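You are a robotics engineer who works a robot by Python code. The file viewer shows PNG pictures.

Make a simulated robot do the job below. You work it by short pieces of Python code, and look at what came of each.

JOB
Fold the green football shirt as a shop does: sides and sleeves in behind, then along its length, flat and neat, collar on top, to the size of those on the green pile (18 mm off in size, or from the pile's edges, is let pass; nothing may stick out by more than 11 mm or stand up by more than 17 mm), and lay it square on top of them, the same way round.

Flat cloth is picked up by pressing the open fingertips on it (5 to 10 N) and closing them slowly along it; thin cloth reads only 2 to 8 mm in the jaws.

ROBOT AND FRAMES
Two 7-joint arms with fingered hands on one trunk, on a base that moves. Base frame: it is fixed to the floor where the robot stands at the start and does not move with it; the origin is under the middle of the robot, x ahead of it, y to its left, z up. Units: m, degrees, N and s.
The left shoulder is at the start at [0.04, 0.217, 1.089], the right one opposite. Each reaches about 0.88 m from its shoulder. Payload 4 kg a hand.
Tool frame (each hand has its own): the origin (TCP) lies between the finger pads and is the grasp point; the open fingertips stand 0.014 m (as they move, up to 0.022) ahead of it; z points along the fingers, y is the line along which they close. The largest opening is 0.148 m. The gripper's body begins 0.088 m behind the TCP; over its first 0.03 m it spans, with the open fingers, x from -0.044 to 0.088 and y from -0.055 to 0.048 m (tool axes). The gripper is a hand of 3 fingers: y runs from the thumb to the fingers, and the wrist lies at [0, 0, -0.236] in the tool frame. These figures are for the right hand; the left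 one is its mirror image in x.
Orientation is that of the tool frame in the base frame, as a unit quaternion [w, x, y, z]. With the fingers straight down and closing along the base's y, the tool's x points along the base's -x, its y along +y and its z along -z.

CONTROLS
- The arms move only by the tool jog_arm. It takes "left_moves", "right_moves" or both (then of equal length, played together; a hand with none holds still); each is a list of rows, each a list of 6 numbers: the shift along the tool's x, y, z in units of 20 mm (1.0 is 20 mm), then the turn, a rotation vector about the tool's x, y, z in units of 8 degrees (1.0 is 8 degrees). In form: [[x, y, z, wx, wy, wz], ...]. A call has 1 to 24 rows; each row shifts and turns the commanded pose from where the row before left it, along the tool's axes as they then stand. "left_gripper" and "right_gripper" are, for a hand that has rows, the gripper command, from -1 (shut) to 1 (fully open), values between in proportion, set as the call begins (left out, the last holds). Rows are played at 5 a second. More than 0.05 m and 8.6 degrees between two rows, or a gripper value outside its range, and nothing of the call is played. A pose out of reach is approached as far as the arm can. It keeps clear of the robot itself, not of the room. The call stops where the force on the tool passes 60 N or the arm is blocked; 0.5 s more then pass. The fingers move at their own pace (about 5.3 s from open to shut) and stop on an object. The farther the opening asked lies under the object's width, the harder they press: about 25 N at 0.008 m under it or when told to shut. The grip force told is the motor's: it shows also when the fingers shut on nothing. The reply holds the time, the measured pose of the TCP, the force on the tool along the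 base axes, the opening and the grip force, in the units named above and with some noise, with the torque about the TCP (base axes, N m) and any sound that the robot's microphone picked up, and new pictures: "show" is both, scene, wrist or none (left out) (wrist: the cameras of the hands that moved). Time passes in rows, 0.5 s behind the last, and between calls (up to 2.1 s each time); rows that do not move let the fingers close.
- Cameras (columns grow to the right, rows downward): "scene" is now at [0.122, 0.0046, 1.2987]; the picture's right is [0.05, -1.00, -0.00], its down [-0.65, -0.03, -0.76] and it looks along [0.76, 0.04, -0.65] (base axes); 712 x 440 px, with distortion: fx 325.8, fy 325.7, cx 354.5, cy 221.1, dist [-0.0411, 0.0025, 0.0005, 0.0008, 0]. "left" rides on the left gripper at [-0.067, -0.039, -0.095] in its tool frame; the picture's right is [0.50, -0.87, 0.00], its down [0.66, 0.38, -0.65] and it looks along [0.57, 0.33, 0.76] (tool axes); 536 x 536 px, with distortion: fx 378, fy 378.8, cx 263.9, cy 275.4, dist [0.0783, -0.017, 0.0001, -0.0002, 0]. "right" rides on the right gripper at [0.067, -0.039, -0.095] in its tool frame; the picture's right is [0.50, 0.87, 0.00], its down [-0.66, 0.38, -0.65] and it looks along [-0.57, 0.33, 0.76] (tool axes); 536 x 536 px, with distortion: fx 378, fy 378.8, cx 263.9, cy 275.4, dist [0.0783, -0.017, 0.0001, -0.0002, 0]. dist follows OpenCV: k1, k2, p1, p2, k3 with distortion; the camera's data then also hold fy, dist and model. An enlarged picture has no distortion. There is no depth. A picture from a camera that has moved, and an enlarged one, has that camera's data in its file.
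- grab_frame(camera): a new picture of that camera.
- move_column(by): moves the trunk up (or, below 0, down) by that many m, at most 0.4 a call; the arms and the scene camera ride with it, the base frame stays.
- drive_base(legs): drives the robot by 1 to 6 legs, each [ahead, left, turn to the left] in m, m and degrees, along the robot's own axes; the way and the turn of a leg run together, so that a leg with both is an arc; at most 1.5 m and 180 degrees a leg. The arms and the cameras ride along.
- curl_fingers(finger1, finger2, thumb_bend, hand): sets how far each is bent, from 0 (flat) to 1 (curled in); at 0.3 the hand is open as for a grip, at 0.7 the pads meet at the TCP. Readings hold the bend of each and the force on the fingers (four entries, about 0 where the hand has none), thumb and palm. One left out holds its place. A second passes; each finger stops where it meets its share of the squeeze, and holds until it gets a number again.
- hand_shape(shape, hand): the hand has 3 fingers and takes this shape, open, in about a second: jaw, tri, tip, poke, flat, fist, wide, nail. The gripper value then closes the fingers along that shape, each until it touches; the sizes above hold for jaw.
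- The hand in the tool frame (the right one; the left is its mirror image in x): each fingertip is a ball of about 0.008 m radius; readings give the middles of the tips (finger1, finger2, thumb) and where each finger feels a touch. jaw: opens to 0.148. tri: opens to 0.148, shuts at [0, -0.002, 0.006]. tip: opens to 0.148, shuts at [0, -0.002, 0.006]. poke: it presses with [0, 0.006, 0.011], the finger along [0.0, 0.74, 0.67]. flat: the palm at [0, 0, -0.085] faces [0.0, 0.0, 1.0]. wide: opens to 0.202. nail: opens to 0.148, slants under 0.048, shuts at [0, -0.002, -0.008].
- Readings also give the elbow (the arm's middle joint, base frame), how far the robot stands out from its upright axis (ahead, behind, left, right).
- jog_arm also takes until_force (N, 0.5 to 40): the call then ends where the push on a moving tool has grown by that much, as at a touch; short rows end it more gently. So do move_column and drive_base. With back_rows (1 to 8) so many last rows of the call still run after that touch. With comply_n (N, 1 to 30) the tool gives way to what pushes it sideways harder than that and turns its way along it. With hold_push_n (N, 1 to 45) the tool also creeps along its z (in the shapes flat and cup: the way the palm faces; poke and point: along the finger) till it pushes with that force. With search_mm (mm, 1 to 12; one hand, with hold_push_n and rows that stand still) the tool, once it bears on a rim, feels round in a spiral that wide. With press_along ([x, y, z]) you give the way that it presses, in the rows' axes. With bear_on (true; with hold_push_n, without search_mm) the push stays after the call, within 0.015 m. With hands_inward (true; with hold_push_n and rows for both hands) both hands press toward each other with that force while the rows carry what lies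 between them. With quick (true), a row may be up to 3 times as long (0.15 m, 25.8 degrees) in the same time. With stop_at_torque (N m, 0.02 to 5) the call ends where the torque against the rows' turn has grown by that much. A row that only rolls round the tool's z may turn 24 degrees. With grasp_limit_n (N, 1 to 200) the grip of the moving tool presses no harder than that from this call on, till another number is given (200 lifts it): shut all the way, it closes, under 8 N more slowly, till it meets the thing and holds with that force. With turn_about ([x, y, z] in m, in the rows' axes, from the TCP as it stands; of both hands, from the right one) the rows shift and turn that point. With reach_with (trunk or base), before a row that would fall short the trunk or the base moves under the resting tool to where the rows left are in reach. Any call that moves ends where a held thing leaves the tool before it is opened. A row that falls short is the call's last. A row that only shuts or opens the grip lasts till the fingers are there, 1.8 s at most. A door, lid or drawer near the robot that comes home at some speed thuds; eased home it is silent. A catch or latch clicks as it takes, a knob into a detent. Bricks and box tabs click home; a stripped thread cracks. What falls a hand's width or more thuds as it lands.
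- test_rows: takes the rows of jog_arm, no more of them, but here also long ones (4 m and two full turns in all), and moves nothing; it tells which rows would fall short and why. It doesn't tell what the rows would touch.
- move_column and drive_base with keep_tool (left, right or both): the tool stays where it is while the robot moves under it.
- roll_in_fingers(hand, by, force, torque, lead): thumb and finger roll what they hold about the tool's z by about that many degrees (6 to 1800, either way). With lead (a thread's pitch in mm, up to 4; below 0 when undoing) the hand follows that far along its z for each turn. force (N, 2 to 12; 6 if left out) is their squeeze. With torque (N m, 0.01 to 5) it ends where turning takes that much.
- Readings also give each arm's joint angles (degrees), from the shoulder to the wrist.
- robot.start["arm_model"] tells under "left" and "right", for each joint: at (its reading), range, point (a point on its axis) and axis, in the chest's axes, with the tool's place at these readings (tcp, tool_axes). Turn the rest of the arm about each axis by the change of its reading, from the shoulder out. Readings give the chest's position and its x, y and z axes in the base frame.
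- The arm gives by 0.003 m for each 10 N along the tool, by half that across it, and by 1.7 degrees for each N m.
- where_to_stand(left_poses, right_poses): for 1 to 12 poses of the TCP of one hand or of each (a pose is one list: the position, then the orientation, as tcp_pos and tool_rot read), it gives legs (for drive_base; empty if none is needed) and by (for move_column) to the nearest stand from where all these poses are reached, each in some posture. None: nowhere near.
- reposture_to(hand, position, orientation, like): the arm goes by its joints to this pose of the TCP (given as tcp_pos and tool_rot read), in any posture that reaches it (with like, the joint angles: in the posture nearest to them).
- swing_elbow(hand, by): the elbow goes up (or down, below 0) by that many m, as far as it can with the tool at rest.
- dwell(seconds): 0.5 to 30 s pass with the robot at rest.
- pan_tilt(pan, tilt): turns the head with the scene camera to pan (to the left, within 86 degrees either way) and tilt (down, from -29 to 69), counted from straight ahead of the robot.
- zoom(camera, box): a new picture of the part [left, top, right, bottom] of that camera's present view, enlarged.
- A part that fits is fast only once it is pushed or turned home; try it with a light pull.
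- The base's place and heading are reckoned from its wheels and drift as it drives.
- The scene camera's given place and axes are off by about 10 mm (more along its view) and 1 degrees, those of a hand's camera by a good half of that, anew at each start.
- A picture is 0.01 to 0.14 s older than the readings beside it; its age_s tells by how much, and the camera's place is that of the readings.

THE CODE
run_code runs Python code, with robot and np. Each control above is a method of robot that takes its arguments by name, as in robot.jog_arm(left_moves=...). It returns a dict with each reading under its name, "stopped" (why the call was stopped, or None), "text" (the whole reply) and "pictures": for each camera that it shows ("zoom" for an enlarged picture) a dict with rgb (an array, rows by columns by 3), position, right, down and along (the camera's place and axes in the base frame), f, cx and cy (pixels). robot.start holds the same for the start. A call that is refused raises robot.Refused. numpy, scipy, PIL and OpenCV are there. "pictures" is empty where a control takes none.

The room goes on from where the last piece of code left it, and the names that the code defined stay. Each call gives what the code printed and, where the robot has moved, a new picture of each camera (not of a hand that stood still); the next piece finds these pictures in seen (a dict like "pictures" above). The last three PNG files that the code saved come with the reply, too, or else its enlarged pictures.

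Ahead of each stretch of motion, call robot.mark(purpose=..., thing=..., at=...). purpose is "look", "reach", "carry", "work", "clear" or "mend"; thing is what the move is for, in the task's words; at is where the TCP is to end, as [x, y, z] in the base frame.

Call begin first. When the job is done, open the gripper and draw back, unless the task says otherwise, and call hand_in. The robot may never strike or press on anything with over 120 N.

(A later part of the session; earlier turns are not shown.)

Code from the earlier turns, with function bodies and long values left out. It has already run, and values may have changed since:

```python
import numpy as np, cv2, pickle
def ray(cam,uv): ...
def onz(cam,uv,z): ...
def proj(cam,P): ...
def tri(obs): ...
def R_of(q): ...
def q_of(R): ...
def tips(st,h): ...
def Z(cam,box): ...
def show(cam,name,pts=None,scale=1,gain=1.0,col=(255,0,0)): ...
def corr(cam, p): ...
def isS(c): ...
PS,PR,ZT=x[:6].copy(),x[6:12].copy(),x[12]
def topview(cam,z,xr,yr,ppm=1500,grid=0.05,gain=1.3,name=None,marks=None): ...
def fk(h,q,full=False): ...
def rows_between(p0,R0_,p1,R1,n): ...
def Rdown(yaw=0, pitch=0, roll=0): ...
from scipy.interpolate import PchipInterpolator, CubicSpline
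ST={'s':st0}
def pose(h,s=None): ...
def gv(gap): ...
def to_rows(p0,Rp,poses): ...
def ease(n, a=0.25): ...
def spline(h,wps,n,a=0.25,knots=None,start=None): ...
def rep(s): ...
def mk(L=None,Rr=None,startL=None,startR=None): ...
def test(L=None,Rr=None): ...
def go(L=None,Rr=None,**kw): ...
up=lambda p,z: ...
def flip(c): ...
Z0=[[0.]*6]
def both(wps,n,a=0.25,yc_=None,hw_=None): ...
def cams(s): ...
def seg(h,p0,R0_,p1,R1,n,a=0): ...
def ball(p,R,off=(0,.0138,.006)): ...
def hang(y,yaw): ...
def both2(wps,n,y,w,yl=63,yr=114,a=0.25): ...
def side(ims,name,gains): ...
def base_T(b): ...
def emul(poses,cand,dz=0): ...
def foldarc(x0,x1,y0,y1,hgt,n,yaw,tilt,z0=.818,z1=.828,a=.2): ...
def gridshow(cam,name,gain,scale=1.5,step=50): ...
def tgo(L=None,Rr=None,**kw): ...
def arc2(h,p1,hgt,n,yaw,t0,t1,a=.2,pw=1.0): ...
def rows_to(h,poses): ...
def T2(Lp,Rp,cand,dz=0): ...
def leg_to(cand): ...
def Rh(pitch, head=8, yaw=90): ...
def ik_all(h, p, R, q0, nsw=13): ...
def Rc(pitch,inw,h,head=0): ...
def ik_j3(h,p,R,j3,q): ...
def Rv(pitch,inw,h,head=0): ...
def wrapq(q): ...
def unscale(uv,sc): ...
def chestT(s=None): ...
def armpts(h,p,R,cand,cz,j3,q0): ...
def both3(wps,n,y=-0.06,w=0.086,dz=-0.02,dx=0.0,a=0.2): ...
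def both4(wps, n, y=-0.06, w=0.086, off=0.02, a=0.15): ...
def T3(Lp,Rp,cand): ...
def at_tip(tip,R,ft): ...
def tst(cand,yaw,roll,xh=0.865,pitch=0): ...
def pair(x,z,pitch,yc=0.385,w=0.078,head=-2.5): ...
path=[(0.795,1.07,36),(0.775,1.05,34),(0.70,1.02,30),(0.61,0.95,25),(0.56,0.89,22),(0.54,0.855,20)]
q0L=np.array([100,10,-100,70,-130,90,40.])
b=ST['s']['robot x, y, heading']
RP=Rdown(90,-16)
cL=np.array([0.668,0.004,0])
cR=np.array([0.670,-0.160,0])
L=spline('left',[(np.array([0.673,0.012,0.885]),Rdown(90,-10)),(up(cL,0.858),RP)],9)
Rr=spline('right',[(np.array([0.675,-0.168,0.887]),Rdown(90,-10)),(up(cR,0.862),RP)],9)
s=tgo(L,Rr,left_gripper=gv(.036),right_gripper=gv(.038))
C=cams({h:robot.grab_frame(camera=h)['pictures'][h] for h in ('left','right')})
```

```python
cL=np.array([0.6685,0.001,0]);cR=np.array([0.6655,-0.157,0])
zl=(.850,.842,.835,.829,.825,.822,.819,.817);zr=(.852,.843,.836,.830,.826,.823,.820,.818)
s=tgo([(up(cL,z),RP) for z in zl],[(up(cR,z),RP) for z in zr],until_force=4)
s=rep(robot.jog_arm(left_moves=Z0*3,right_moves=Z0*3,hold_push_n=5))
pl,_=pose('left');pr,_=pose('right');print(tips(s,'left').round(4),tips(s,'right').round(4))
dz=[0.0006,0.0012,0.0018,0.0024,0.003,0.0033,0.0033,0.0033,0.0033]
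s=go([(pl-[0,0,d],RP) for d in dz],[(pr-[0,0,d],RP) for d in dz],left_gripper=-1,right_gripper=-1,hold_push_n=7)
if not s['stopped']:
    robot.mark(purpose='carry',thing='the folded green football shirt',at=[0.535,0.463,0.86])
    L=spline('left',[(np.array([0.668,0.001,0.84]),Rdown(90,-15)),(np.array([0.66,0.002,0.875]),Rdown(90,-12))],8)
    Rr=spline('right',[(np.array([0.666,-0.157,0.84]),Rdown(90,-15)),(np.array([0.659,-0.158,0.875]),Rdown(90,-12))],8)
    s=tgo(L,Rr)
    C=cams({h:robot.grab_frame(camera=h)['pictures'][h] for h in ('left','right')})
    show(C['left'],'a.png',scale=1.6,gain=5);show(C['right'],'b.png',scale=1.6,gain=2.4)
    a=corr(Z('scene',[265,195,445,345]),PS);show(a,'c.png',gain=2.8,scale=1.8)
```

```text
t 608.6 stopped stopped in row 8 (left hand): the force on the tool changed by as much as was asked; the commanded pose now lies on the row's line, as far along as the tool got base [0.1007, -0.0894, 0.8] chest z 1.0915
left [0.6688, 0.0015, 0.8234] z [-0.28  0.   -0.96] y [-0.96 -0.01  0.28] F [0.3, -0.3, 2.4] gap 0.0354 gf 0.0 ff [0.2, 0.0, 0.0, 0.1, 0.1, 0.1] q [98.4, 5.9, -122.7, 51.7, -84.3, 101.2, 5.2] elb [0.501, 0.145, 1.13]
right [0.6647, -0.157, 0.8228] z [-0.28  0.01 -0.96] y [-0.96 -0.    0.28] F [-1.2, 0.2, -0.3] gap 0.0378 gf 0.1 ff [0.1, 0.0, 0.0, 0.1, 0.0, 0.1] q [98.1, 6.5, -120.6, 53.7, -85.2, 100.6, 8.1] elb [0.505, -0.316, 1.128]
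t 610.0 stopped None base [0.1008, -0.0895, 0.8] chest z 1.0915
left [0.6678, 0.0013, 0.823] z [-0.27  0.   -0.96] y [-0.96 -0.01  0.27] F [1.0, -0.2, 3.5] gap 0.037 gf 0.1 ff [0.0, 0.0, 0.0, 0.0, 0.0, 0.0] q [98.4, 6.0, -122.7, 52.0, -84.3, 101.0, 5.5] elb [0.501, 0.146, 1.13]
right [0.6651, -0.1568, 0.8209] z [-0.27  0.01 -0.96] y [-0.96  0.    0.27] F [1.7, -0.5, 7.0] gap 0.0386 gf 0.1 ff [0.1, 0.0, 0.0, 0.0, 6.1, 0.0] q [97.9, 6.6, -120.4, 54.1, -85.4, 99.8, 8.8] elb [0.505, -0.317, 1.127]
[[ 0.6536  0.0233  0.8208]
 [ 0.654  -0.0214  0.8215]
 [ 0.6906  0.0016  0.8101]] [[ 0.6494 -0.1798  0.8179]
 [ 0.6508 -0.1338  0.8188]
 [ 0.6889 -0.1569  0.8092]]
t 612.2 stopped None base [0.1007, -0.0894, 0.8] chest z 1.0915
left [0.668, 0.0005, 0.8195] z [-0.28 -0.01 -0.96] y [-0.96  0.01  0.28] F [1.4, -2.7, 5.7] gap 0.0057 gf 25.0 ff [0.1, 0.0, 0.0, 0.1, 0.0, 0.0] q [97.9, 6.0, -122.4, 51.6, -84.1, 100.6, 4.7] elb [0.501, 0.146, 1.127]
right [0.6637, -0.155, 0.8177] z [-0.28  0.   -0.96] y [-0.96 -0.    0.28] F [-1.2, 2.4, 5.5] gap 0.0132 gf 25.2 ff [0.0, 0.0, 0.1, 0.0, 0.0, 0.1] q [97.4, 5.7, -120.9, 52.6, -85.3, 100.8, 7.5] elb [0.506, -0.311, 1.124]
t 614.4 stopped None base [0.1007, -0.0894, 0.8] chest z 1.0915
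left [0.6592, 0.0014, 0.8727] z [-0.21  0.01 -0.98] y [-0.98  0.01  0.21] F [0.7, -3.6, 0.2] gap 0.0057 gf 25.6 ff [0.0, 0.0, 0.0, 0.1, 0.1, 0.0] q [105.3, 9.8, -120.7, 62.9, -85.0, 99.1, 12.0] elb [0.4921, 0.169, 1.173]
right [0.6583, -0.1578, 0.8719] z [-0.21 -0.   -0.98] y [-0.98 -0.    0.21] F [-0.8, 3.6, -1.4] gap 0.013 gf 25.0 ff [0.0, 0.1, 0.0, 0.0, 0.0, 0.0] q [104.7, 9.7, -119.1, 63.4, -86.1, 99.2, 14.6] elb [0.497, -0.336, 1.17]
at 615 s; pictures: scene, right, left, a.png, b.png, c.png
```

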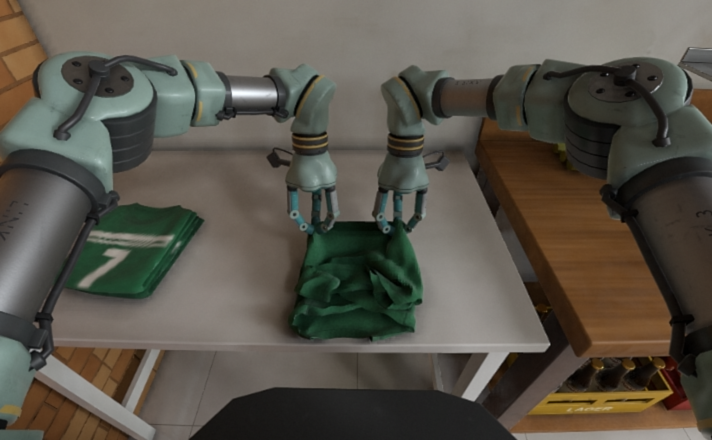

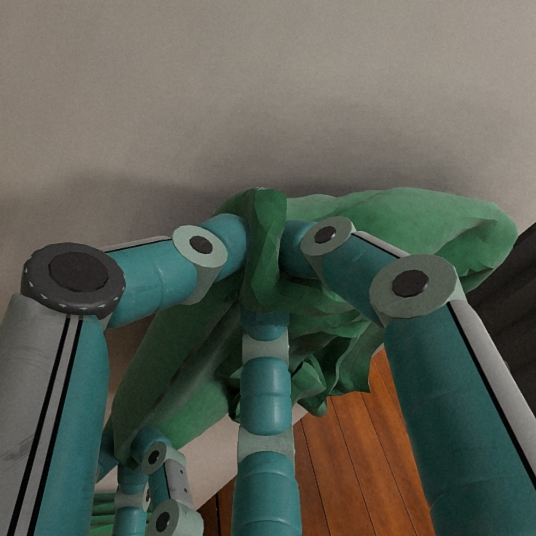

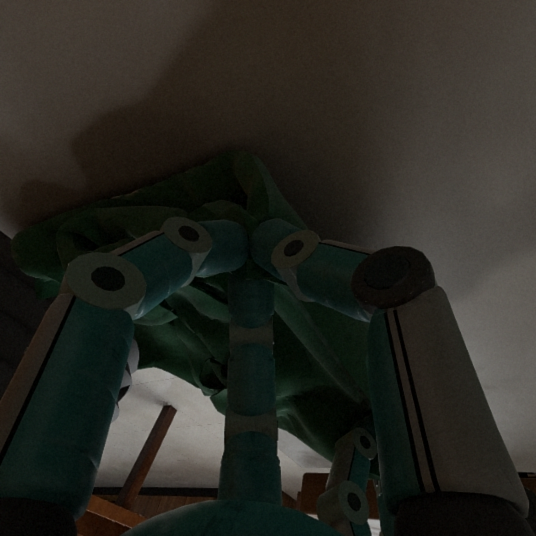

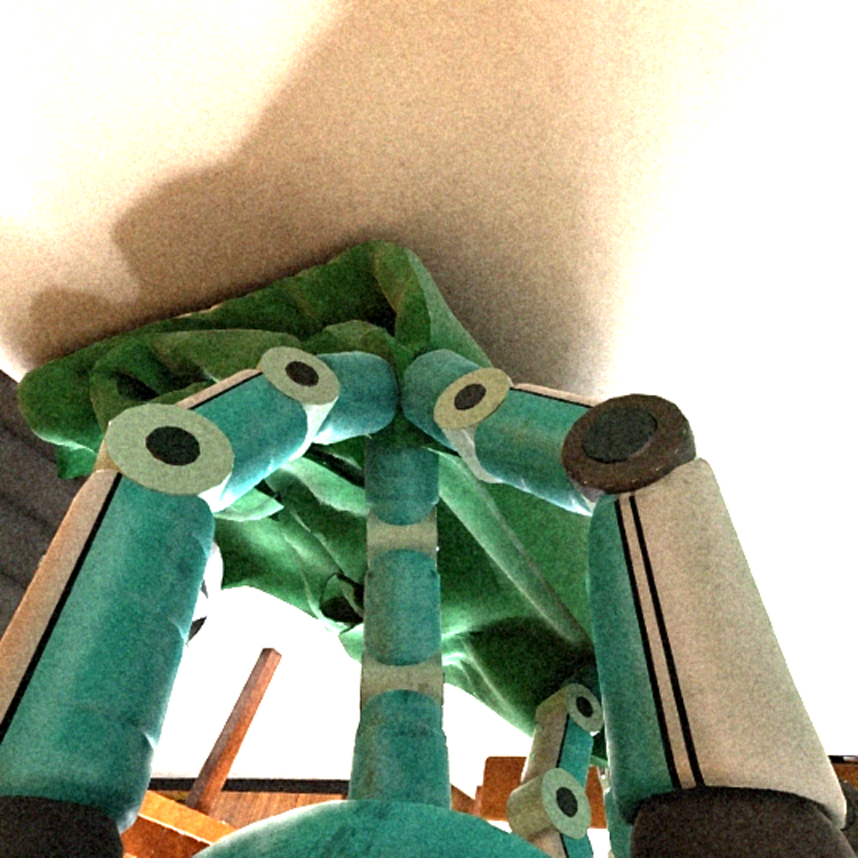

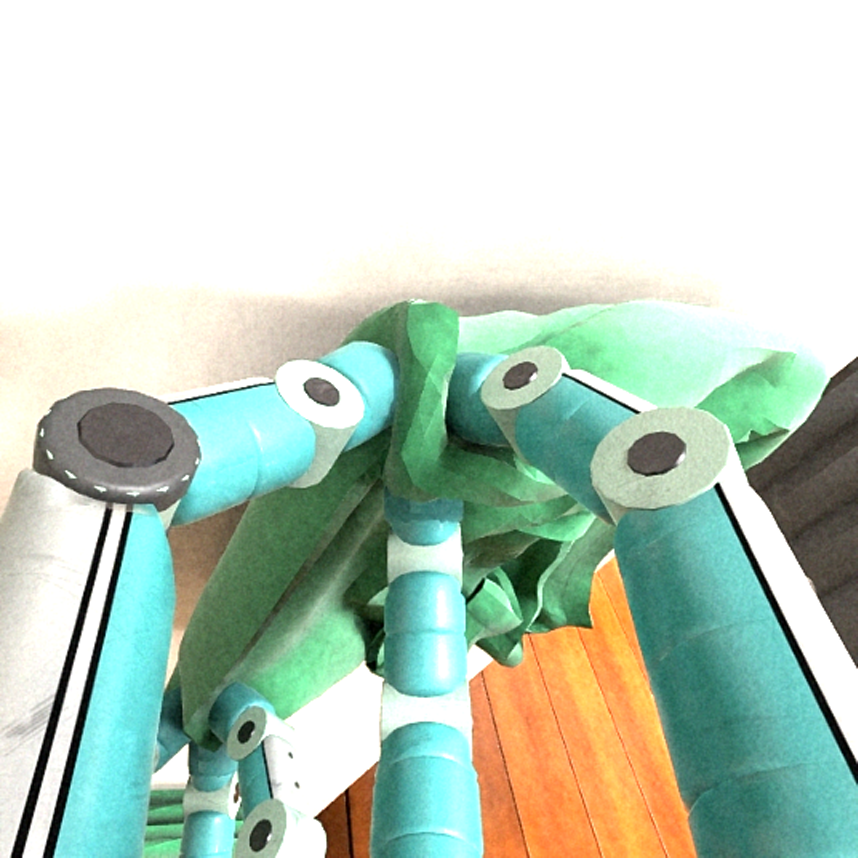

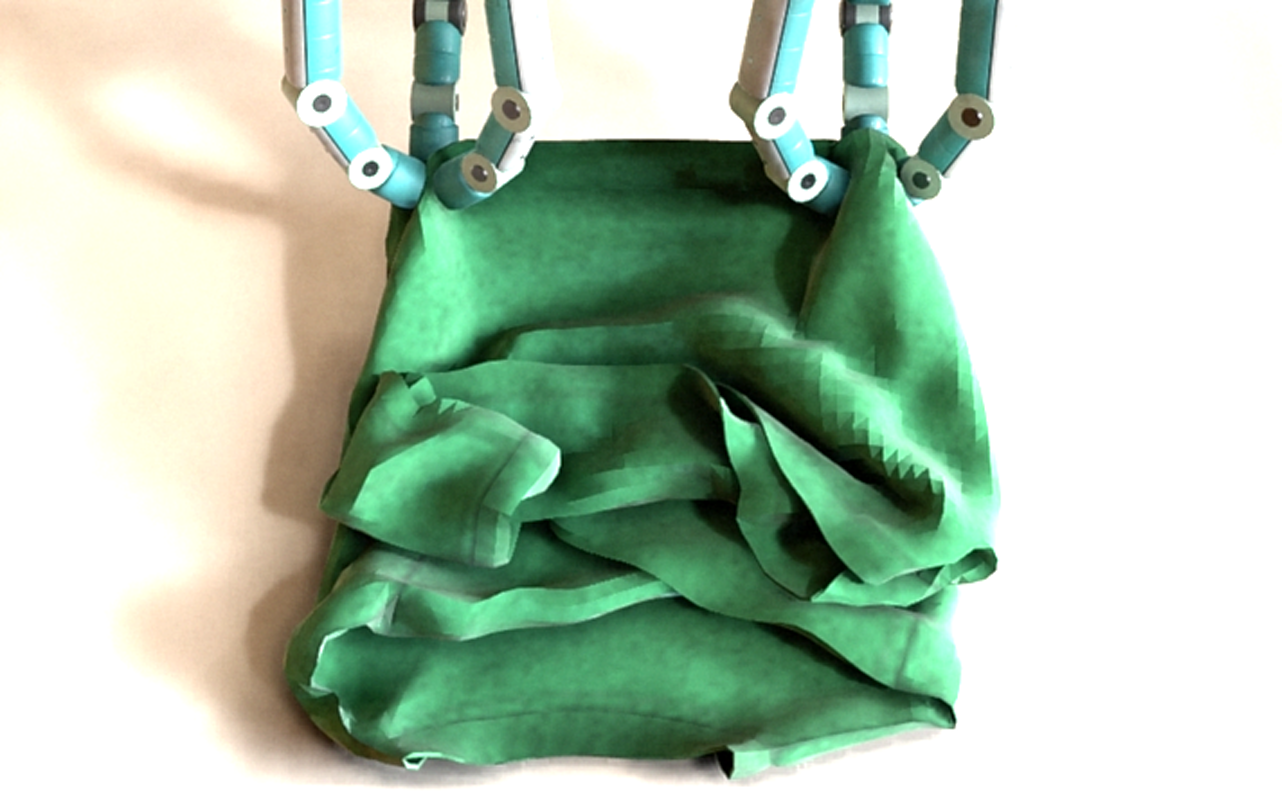

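```python
L=spline('left',[(np.array([0.652,0.0,0.93]),Rdown(90,-4)),(np.array([0.655,0.0,1.02]),Rdown(90,8)),(np.array([0.69,0.0,1.115]),Rdown(90,18))],18)
Rr=spline('right',[(np.array([0.651,-0.1555,0.93]),Rdown(90,-4)),(np.array([0.654,-0.1555,1.02]),Rdown(90,8)),(np.array([0.689,-0.1555,1.115]),Rdown(90,18))],18)
s=tgo(L,Rr)
C=cams({h:robot.grab_frame(camera=h)['pictures'][h] for h in ('left','right')})
show(C['left'],'a.png',scale=1.4,gain=5);show(C['right'],'b.png',scale=1.4,gain=2.4)
a=corr(Z('scene',[255,50,455,260]),PS);show(a,'c.png',gain=3.2,scale=1.9)
```

```text
t 618.9 stopped None base [0.1007, -0.0894, 0.8] chest z 1.0915
left [0.689, 0.0012, 1.1149] z [ 0.31 -0.   -0.95] y [-0.95 -0.   -0.31] F [-0.2, -4.1, -1.5] gap 0.0057 gf 24.9 ff [0.0, 0.1, 0.1, 0.1, 0.0, 0.0] q [130.8, 15.3, -114.1, 74.8, -92.5, 95.1, 23.4] elb [0.416, 0.202, 1.318]
right [0.6888, -0.1564, 1.115] z [ 0.31  0.   -0.95] y [-0.95  0.   -0.31] F [1.7, 2.6, 1.3] gap 0.013 gf 25.5 ff [0.1, 0.1, 0.0, 0.0, 0.1, 0.0] q [130.3, 14.3, -113.0, 74.3, -93.7, 96.4, 24.9] elb [0.424, -0.364, 1.317]
at 619 s; pictures: scene, right, left, a.png, b.png, c.png
```

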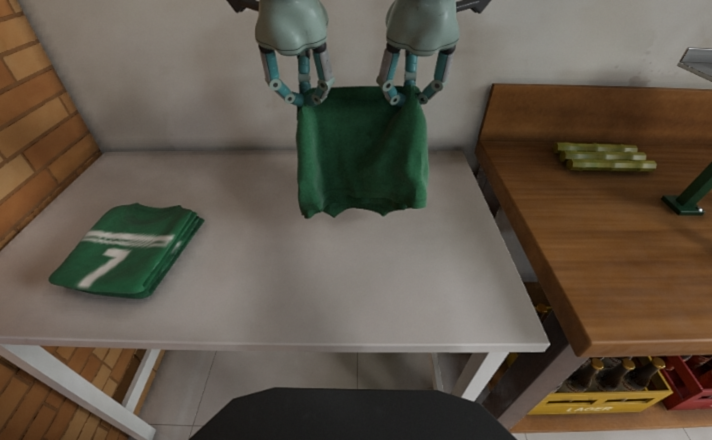

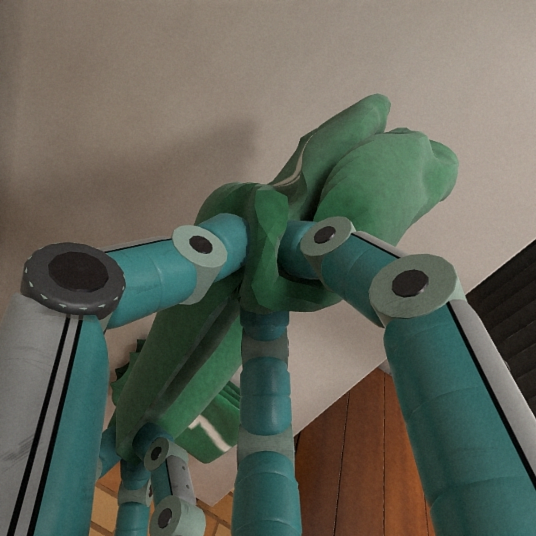

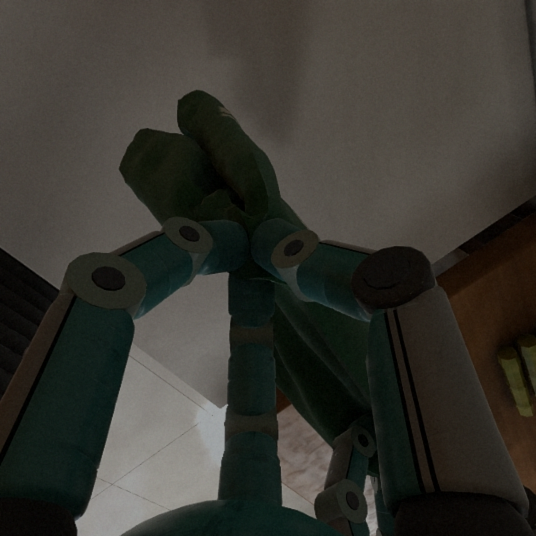

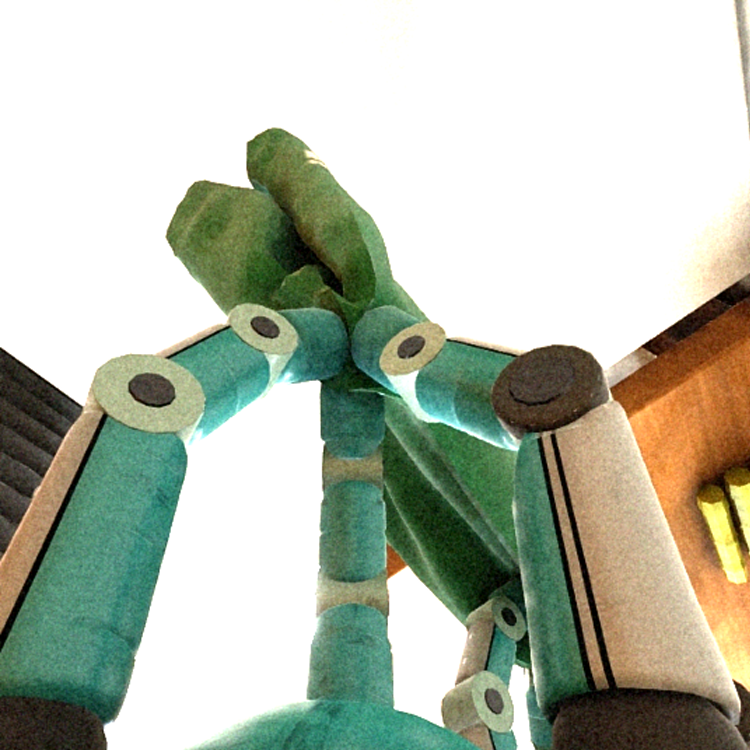

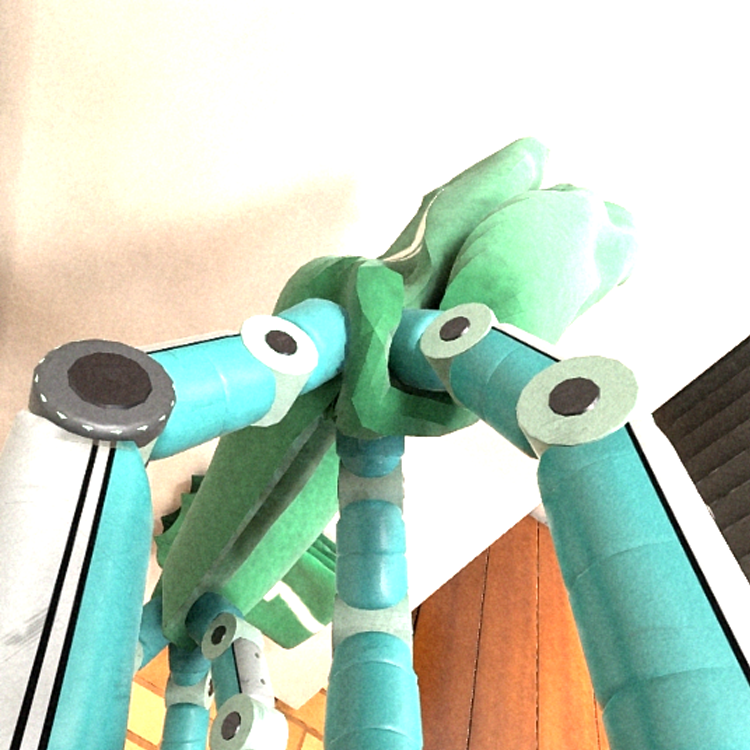

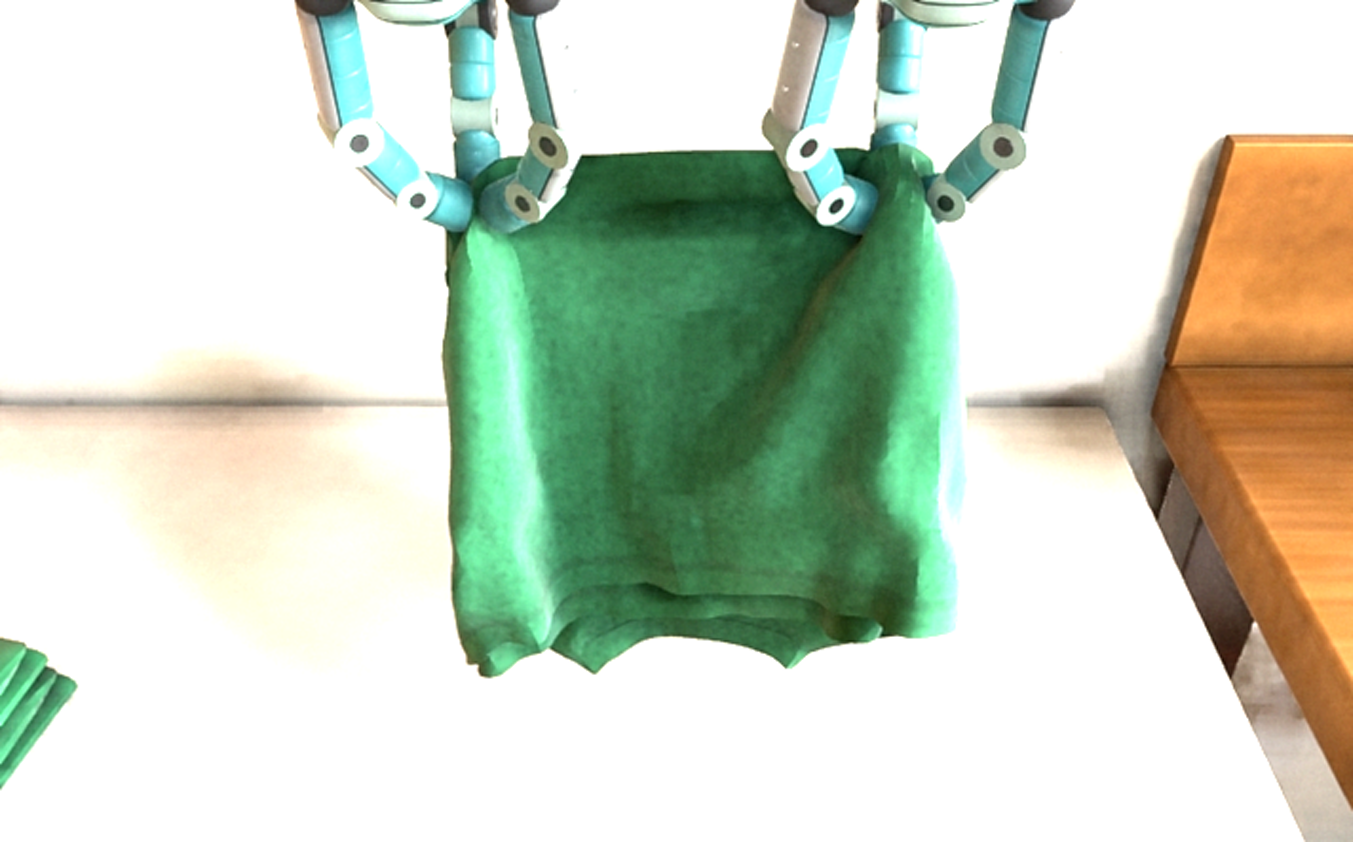

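```python
def onx(cam,uv,x):
    r=ray(cam,uv);t=(x-cam['position'][0])/r[:,0];return cam['position']+r*t[:,None]
U=lambda p,sc=1.9:unscale(p,sc)
for nm,p in (('L tip',(595,672)),('R tip',(790,668)),('neck',(690,636)),('hem mid',(690,595)),('hem L',(487,676)),('hem R',(935,637)),('left edge',(450,520)),('right edge',(964,480))):
    print(nm,[onx(a,U(p),x)[0].round(3).tolist() for x in (0.66,0.68,0.70,0.72)])
for h,ps in (('left',((270,128),(200,182),(168,240))),('right',((532,139),(570,186),(636,235)))):
    for p in ps: print(h,p,[onz(C[h],unscale(p,1.4),z)[0].round(3).tolist() for z in (0.88,0.90,0.92)])
z1=corr(Z('scene',[285,170,440,235]),PS);show(z1,'a.png',gain=3.6,scale=2)
z2=Z('left',[100,70,300,270]);show(z2,'b.png',gain=6.5,scale=1.4)
z3=Z('right',[260,70,470,280]);show(z3,'c.png',gain=2,scale=1.4)
```

```text
L tip [[0.66, -0.037, 0.895], [0.68, -0.035, 0.877], [0.7, -0.032, 0.859], [0.72, -0.03, 0.841]]
R tip [[0.66, -0.129, 0.9], [0.68, -0.13, 0.882], [0.7, -0.132, 0.864], [0.72, -0.134, 0.846]]
neck [[0.66, -0.082, 0.918], [0.68, -0.081, 0.901], [0.7, -0.081, 0.884], [0.72, -0.081, 0.867]]
hem mid [[0.66, -0.082, 0.942], [0.68, -0.081, 0.926], [0.7, -0.081, 0.91], [0.72, -0.081, 0.895]]
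hem L [[0.66, 0.015, 0.891], [0.68, 0.019, 0.873], [0.7, 0.024, 0.855], [0.72, 0.029, 0.837]]
hem R [[0.66, -0.194, 0.92], [0.68, -0.198, 0.903], [0.7, -0.203, 0.886], [0.72, -0.207, 0.869]]
left edge [[0.66, 0.021, 0.981], [0.68, 0.026, 0.967], [0.7, 0.031, 0.953], [0.72, 0.036, 0.939]]
right edge [[0.66, -0.194, 1.005], [0.68, -0.199, 0.992], [0.7, -0.204, 0.979], [0.72, -0.208, 0.965]]
left (270, 128) [[0.709, 0.019, 0.88], [0.708, 0.022, 0.9], [0.707, 0.025, 0.92]]
left (200, 182) [[0.659, 0.018, 0.88], [0.661, 0.021, 0.9], [0.663, 0.024, 0.92]]
left (168, 240) [[0.623, 0.003, 0.88], [0.627, 0.007, 0.9], [0.631, 0.011, 0.92]]
right (532, 139) [[0.675, -0.19, 0.88], [0.676, -0.192, 0.9], [0.677, -0.194, 0.92]]
right (570, 186) [[0.642, -0.182, 0.88], [0.645, -0.184, 0.9], [0.648, -0.187, 0.92]]
right (636, 235) [[0.594, -0.181, 0.88], [0.6, -0.183, 0.9], [0.606, -0.186, 0.92]]
at 620 s; pictures: a.png, b.png, c.png
```

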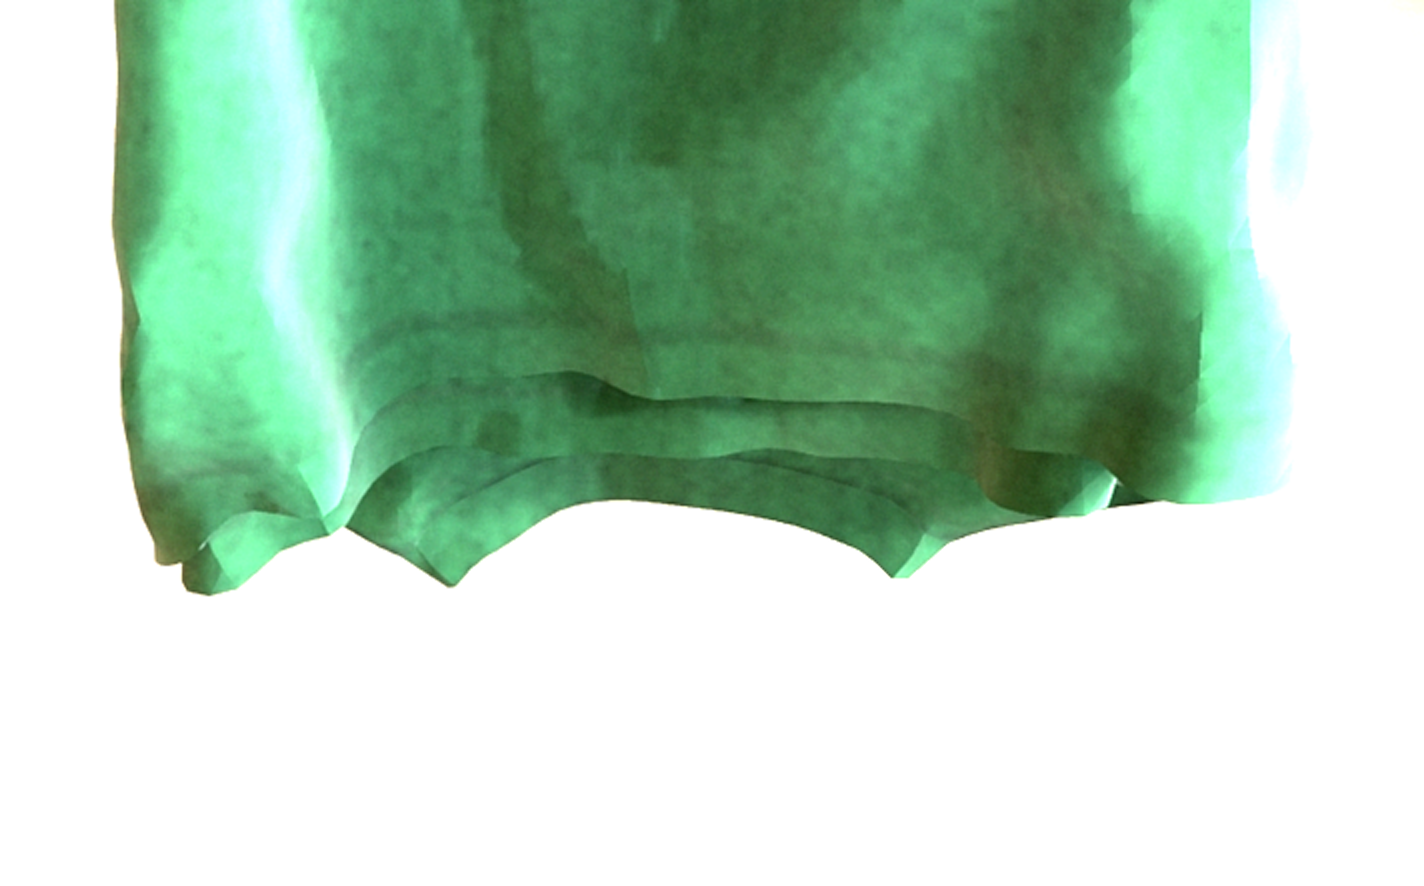

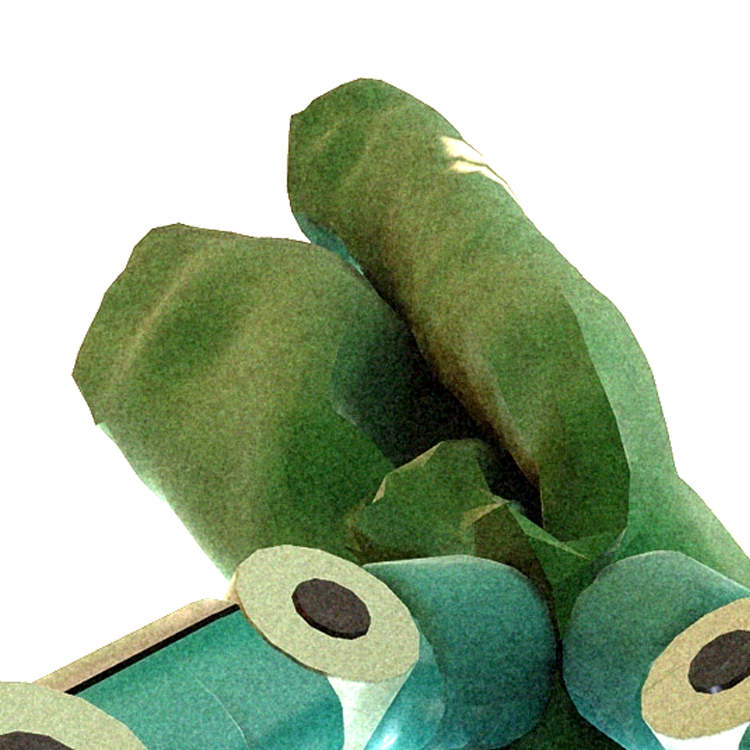

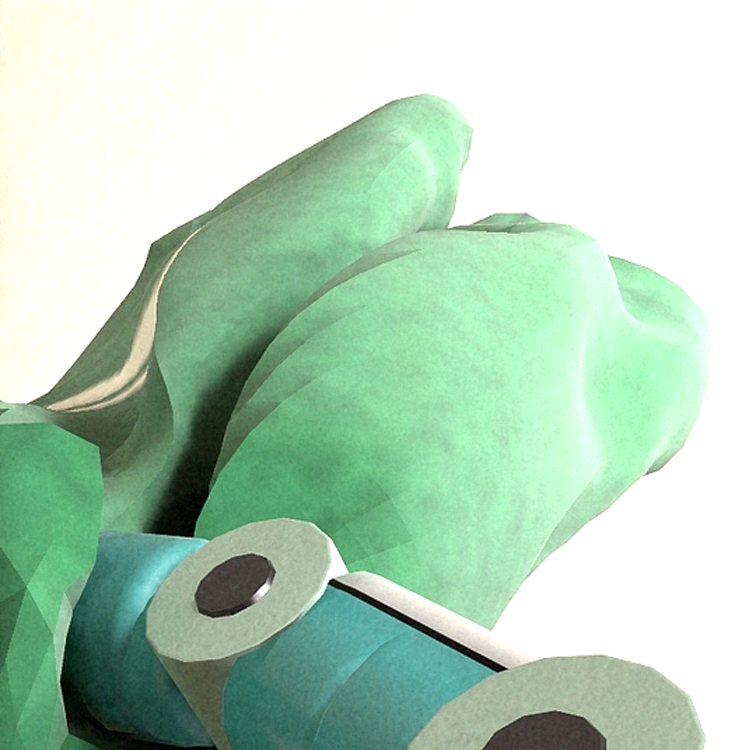

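```python
hang0=dict(cam=a,z1=z1,L=pose('left'),R=pose('right'))
robot.mark(purpose='carry',thing='the folded green football shirt',at=[0.535,0.463,0.86])
cand=(0.16,0.012,26)
s=rep(robot.drive_base(legs=[leg_to(cand)]))
if not s['stopped']:
    (pL,RLh),(pR,RRh)=pair(0.80,1.10,34,yc=0.39,w=0.0778)
    L=spline('left',[(pL,RLh)],14);Rr=spline('right',[(pR,RRh)],14)
    print([round(float(np.linalg.norm(l[0]-r[0])),4) for l,r in zip(L,Rr)])
    test(L,Rr)
```

```text
t 622.1 stopped None base [0.1571, 0.0156, 25.9] chest z 1.0914
left [0.653, 0.3482, 1.1153] z [ 0.28  0.13 -0.95] y [-0.86 -0.41 -0.31] F [1.9, -3.5, -1.1] gap 0.0057 gf 25.0 ff [0.0, 0.0, 0.0, 0.0, 0.0, 0.0] q [130.8, 15.3, -114.1, 74.7, -92.5, 95.1, 23.4] elb [0.32, 0.412, 1.318]
right [0.7201, 0.206, 1.115] z [ 0.28  0.13 -0.95] y [-0.86 -0.41 -0.31] F [1.0, 3.0, 1.3] gap 0.013 gf 25.0 ff [0.0, 0.0, 0.1, 0.0, 0.0, 0.1] q [130.3, 14.3, -113.0, 74.6, -93.8, 96.3, 25.1] elb [0.572, -0.096, 1.317]
[0.1567, 0.1558, 0.1547, 0.1536, 0.1527, 0.1521, 0.1519, 0.1518, 0.1521, 0.1527, 0.1535, 0.1544, 0.1552, 0.1556]
left hand would fall short: row 13, 14 (row 13: the arm is stretched; short by 0.007 m and 1.0 degrees; the last pose is in reach with the trunk moved by 0.05 m; with reach_with the robot looks for a place from which the rows are in reach)
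left fingertips at the last pose, as now bent (base frame): [[0.803, 0.475, 1.093], [0.801, 0.458, 1.092], [0.813, 0.468, 1.1]]
right fingertips at the last pose, as now bent (base frame): [[0.796, 0.308, 1.093], [0.795, 0.325, 1.093], [0.809, 0.313, 1.103]]
at 622 s; pictures: scene, right, left
```

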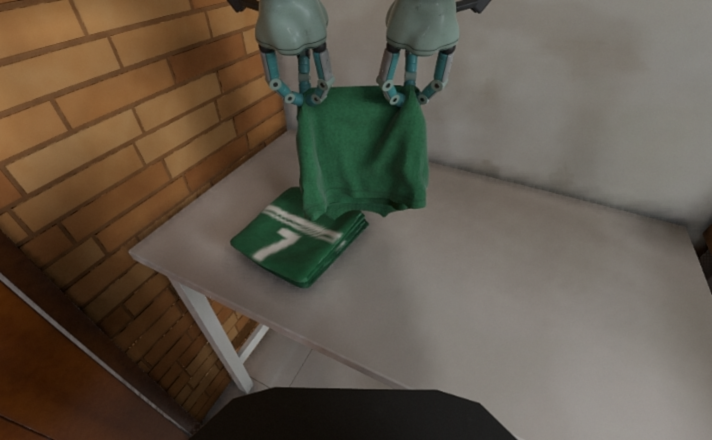

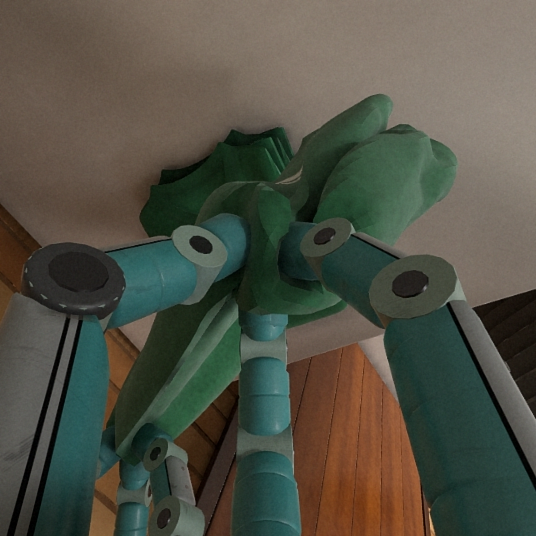

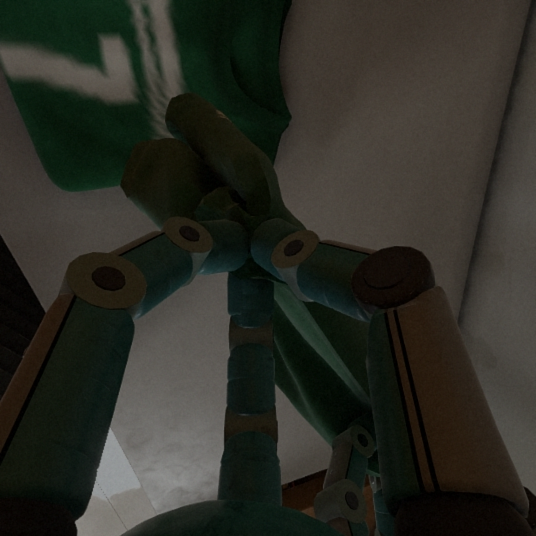

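```python
C=cams(seen)
zs=corr(Z('scene',[220,175,380,295]),PS);show(zs,'a.png',gain=3.2,scale=1.7)
show(C['left'],'b.png',gain=5.5,scale=1.8)
zr=corr(Z('right',[120,90,330,260]),PR);show(zr,'c.png',gain=3.2,scale=1.6)
```

```text
at 624 s; pictures: a.png, b.png, c.png
```

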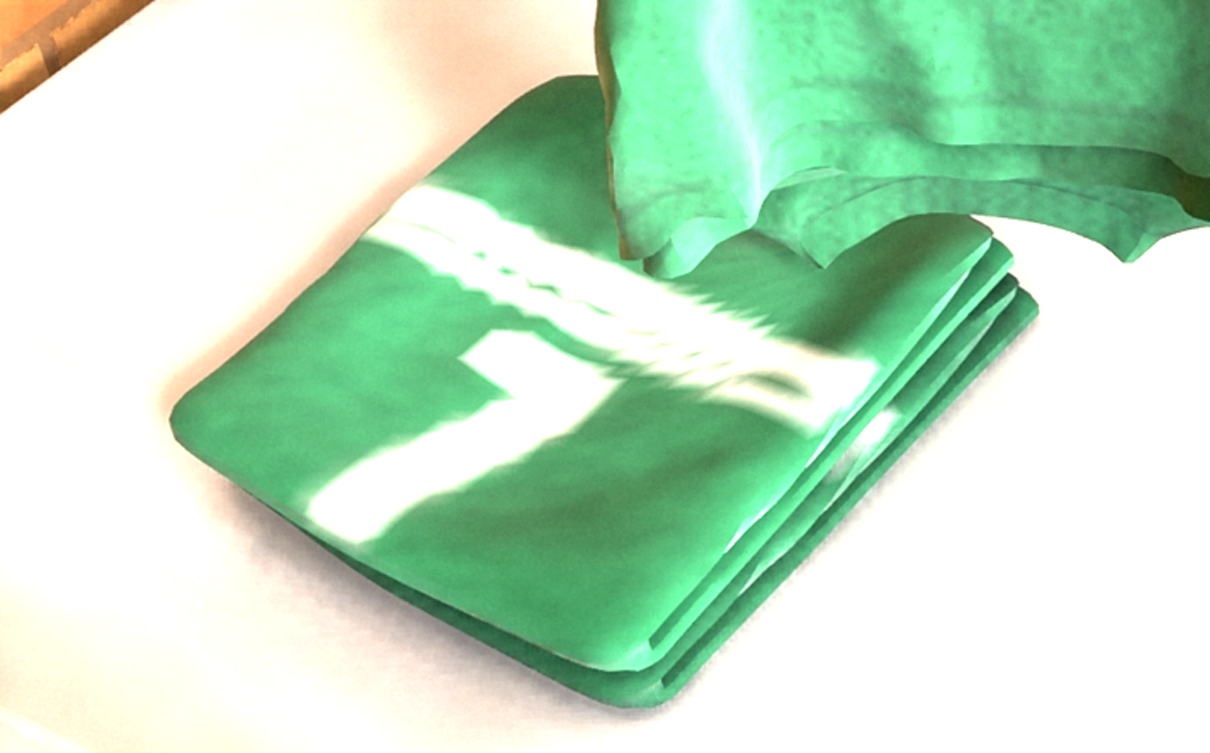

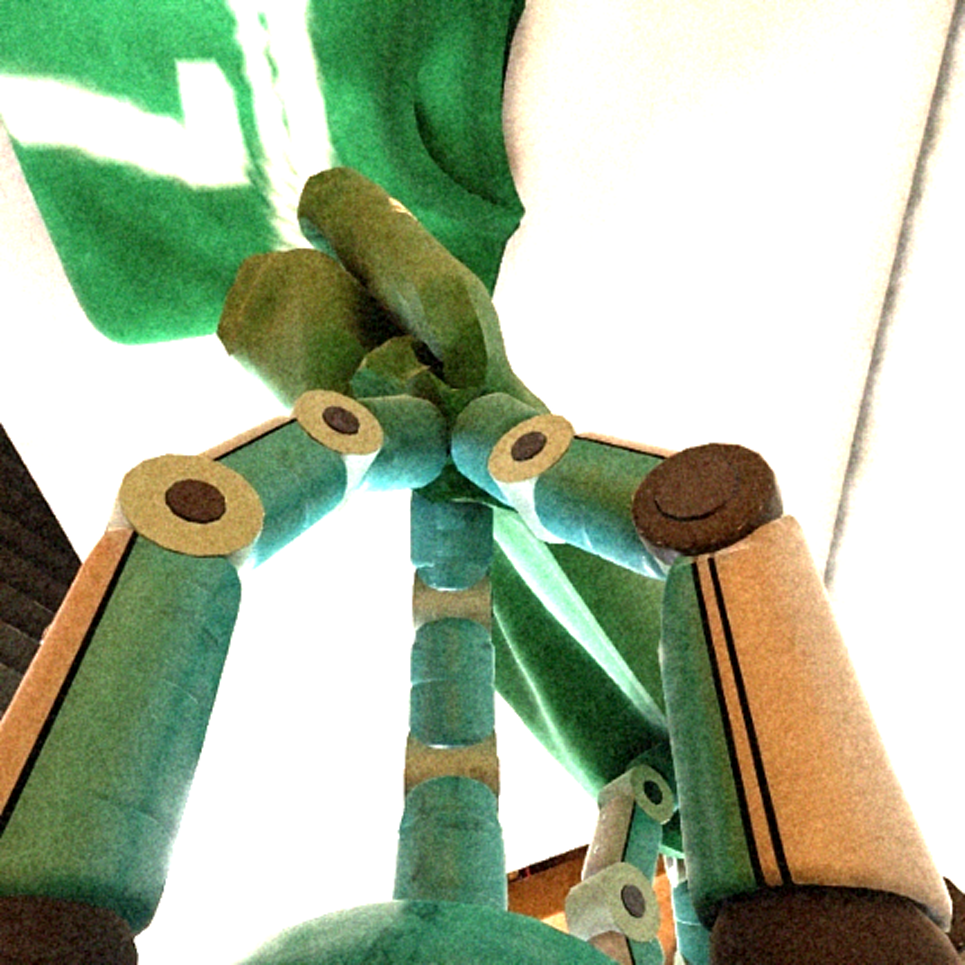

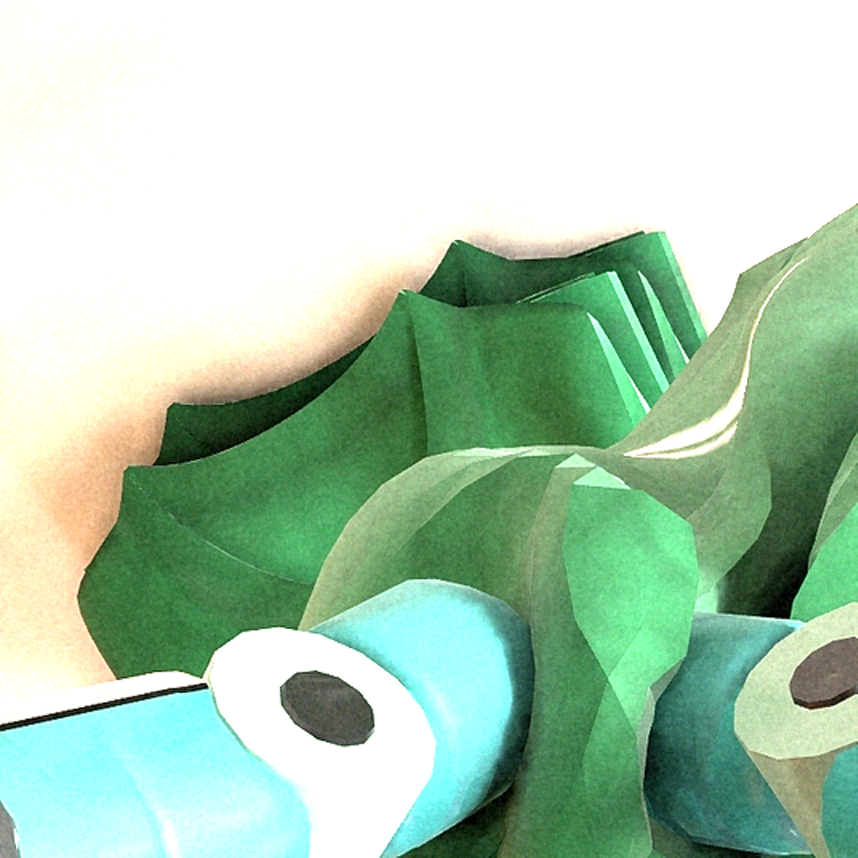

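```python
S=lambda p:(zs,unscale(p,1.7));Lc=lambda p:(C['left'],unscale(p,1.8));Rc=lambda p:(zr,unscale(p,1.6))
for nm,o in (('R tip',[Lc((523,211)),Rc((404,291))]),('R shoulder',[S((992,235)),Rc((587,313))]),('R hem corner',[S((1013,257)),Rc((613,272))]),('R bottom corner',[S((1039,310)),Rc((664,232))]),
             ('7 top left',[S((492,332)),Lc((215,62))]),('7 bar left',[S((459,360)),Lc((178,61))]),('7 top right',[S((620,378)),Lc((250,183))]),('near right',[S((625,668)),Lc((115,341))])):
    P_,e=tri(o);print(nm,P_.round(4),[x.tolist() for x in e])
print('L tip',onz(zr,unscale((127,466),1.6),0.842).round(3),'L shoulder',onz(zr,unscale((79,597),1.6),0.842).round(3))
topview(zs,0.835,(0.48,0.80),(0.24,0.54),ppm=2700,gain=3,name='a.png',grid=.02)
topview(C['left'],0.835,(0.48,0.80),(0.24,0.54),ppm=2700,gain=5,name='b.png',grid=.02);
```

```text
R tip [0.7657 0.3314 0.8194] [[1.7, -1.1], [4.3, 2.6]]
R shoulder [0.7378 0.2883 0.8375] [[3.9, 2.0], [-5.0, 4.4]]
R hem corner [0.742  0.2814 0.8264] [[4.7, 2.3], [-5.9, 5.3]]
R bottom corner [0.7425 0.2711 0.8051] [[4.3, 1.9], [-5.3, 4.8]]
7 top left [0.6184 0.414  0.84  ] [[2.3, -0.5], [-1.5, -1.3]]
7 bar left [0.6033 0.4157 0.8395] [[2.9, -0.5], [-2.0, -1.7]]
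7 top right [0.6201 0.3659 0.8387] [[0.7, -0.2], [-0.4, -0.3]]
near right [0.5318 0.3024 0.8302] [[6.6, -1.8], [-3.6, -2.0]]
L tip [[0.772 0.423 0.842]] L shoulder [[0.75  0.466 0.842]]
at 624 s; pictures: a.png, b.png
```

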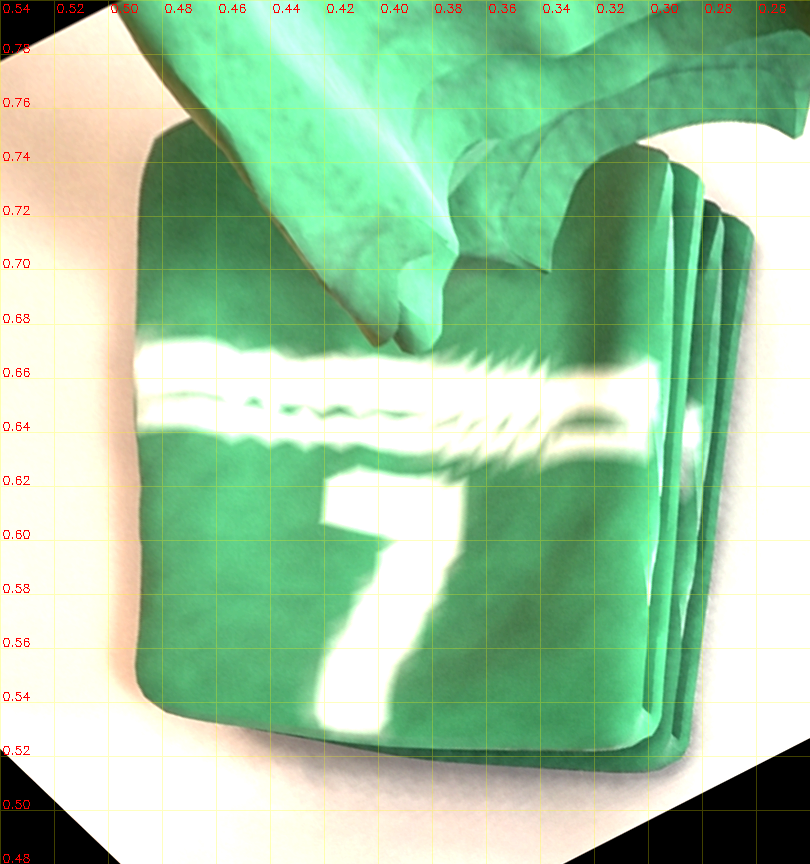

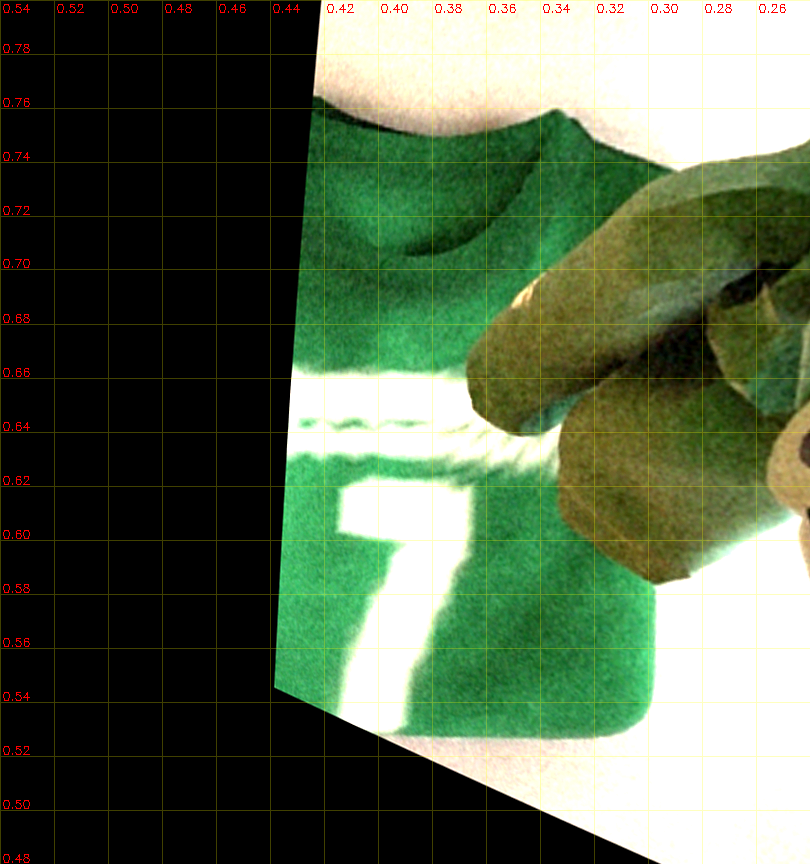

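```python
def pairpath(wps,n,a=0.2,w=0.0778):
    # wps: x,z,pitch,yc,head ; both hands keep their distance
    pl,Rl=pose('left');pr,Rr_=pose('right');c=(pl+pr)/2;d=pl-pr
    head0=np.degrees(np.arctan2(-d[0],d[1]));w0=np.linalg.norm(d[:2])/2
    zl=Rl[:,2];p0=np.degrees(np.arctan2(zl[0]*np.cos(np.radians(head0))+zl[1]*np.sin(np.radians(head0)),-zl[2]))
    P=np.array([[c[0],c[2],p0,c[1],head0,w0]]+[list(w_)+[w] for w_ in wps],float)
    dd=np.linalg.norm(np.diff(P[:,[0,1,3]],axis=0),axis=1)+1e-4+0.0008*np.abs(np.diff(P[:,2]));k=np.r_[0,np.cumsum(dd)]/dd.sum()
    f=PchipInterpolator(k,P);out=[f(min(t,1)) for t in ease(n,a)]
    prs=[pair(q[0],q[1],q[2],yc=q[3],w=q[5],head=q[4]) for q in out]
    return [p[0] for p in prs],[p[1] for p in prs]
for x,pt in ((0.84,46),(0.83,45),(0.825,42)):
    L,Rr=pairpath([(0.77,1.115,33,0.36,7),(x-0.015,1.10,pt-2,0.385,0),(x,1.06,pt,0.388,-1)],20)
    print(x,pt,robot.test_rows(**mk(L,Rr))['text'].split('left fingertips')[0][:400])
```

```text
0.84 46 every row is in reach

0.83 45 every row is in reach

0.825 42 every row is in reach
at 624 s; pictures: scene
```

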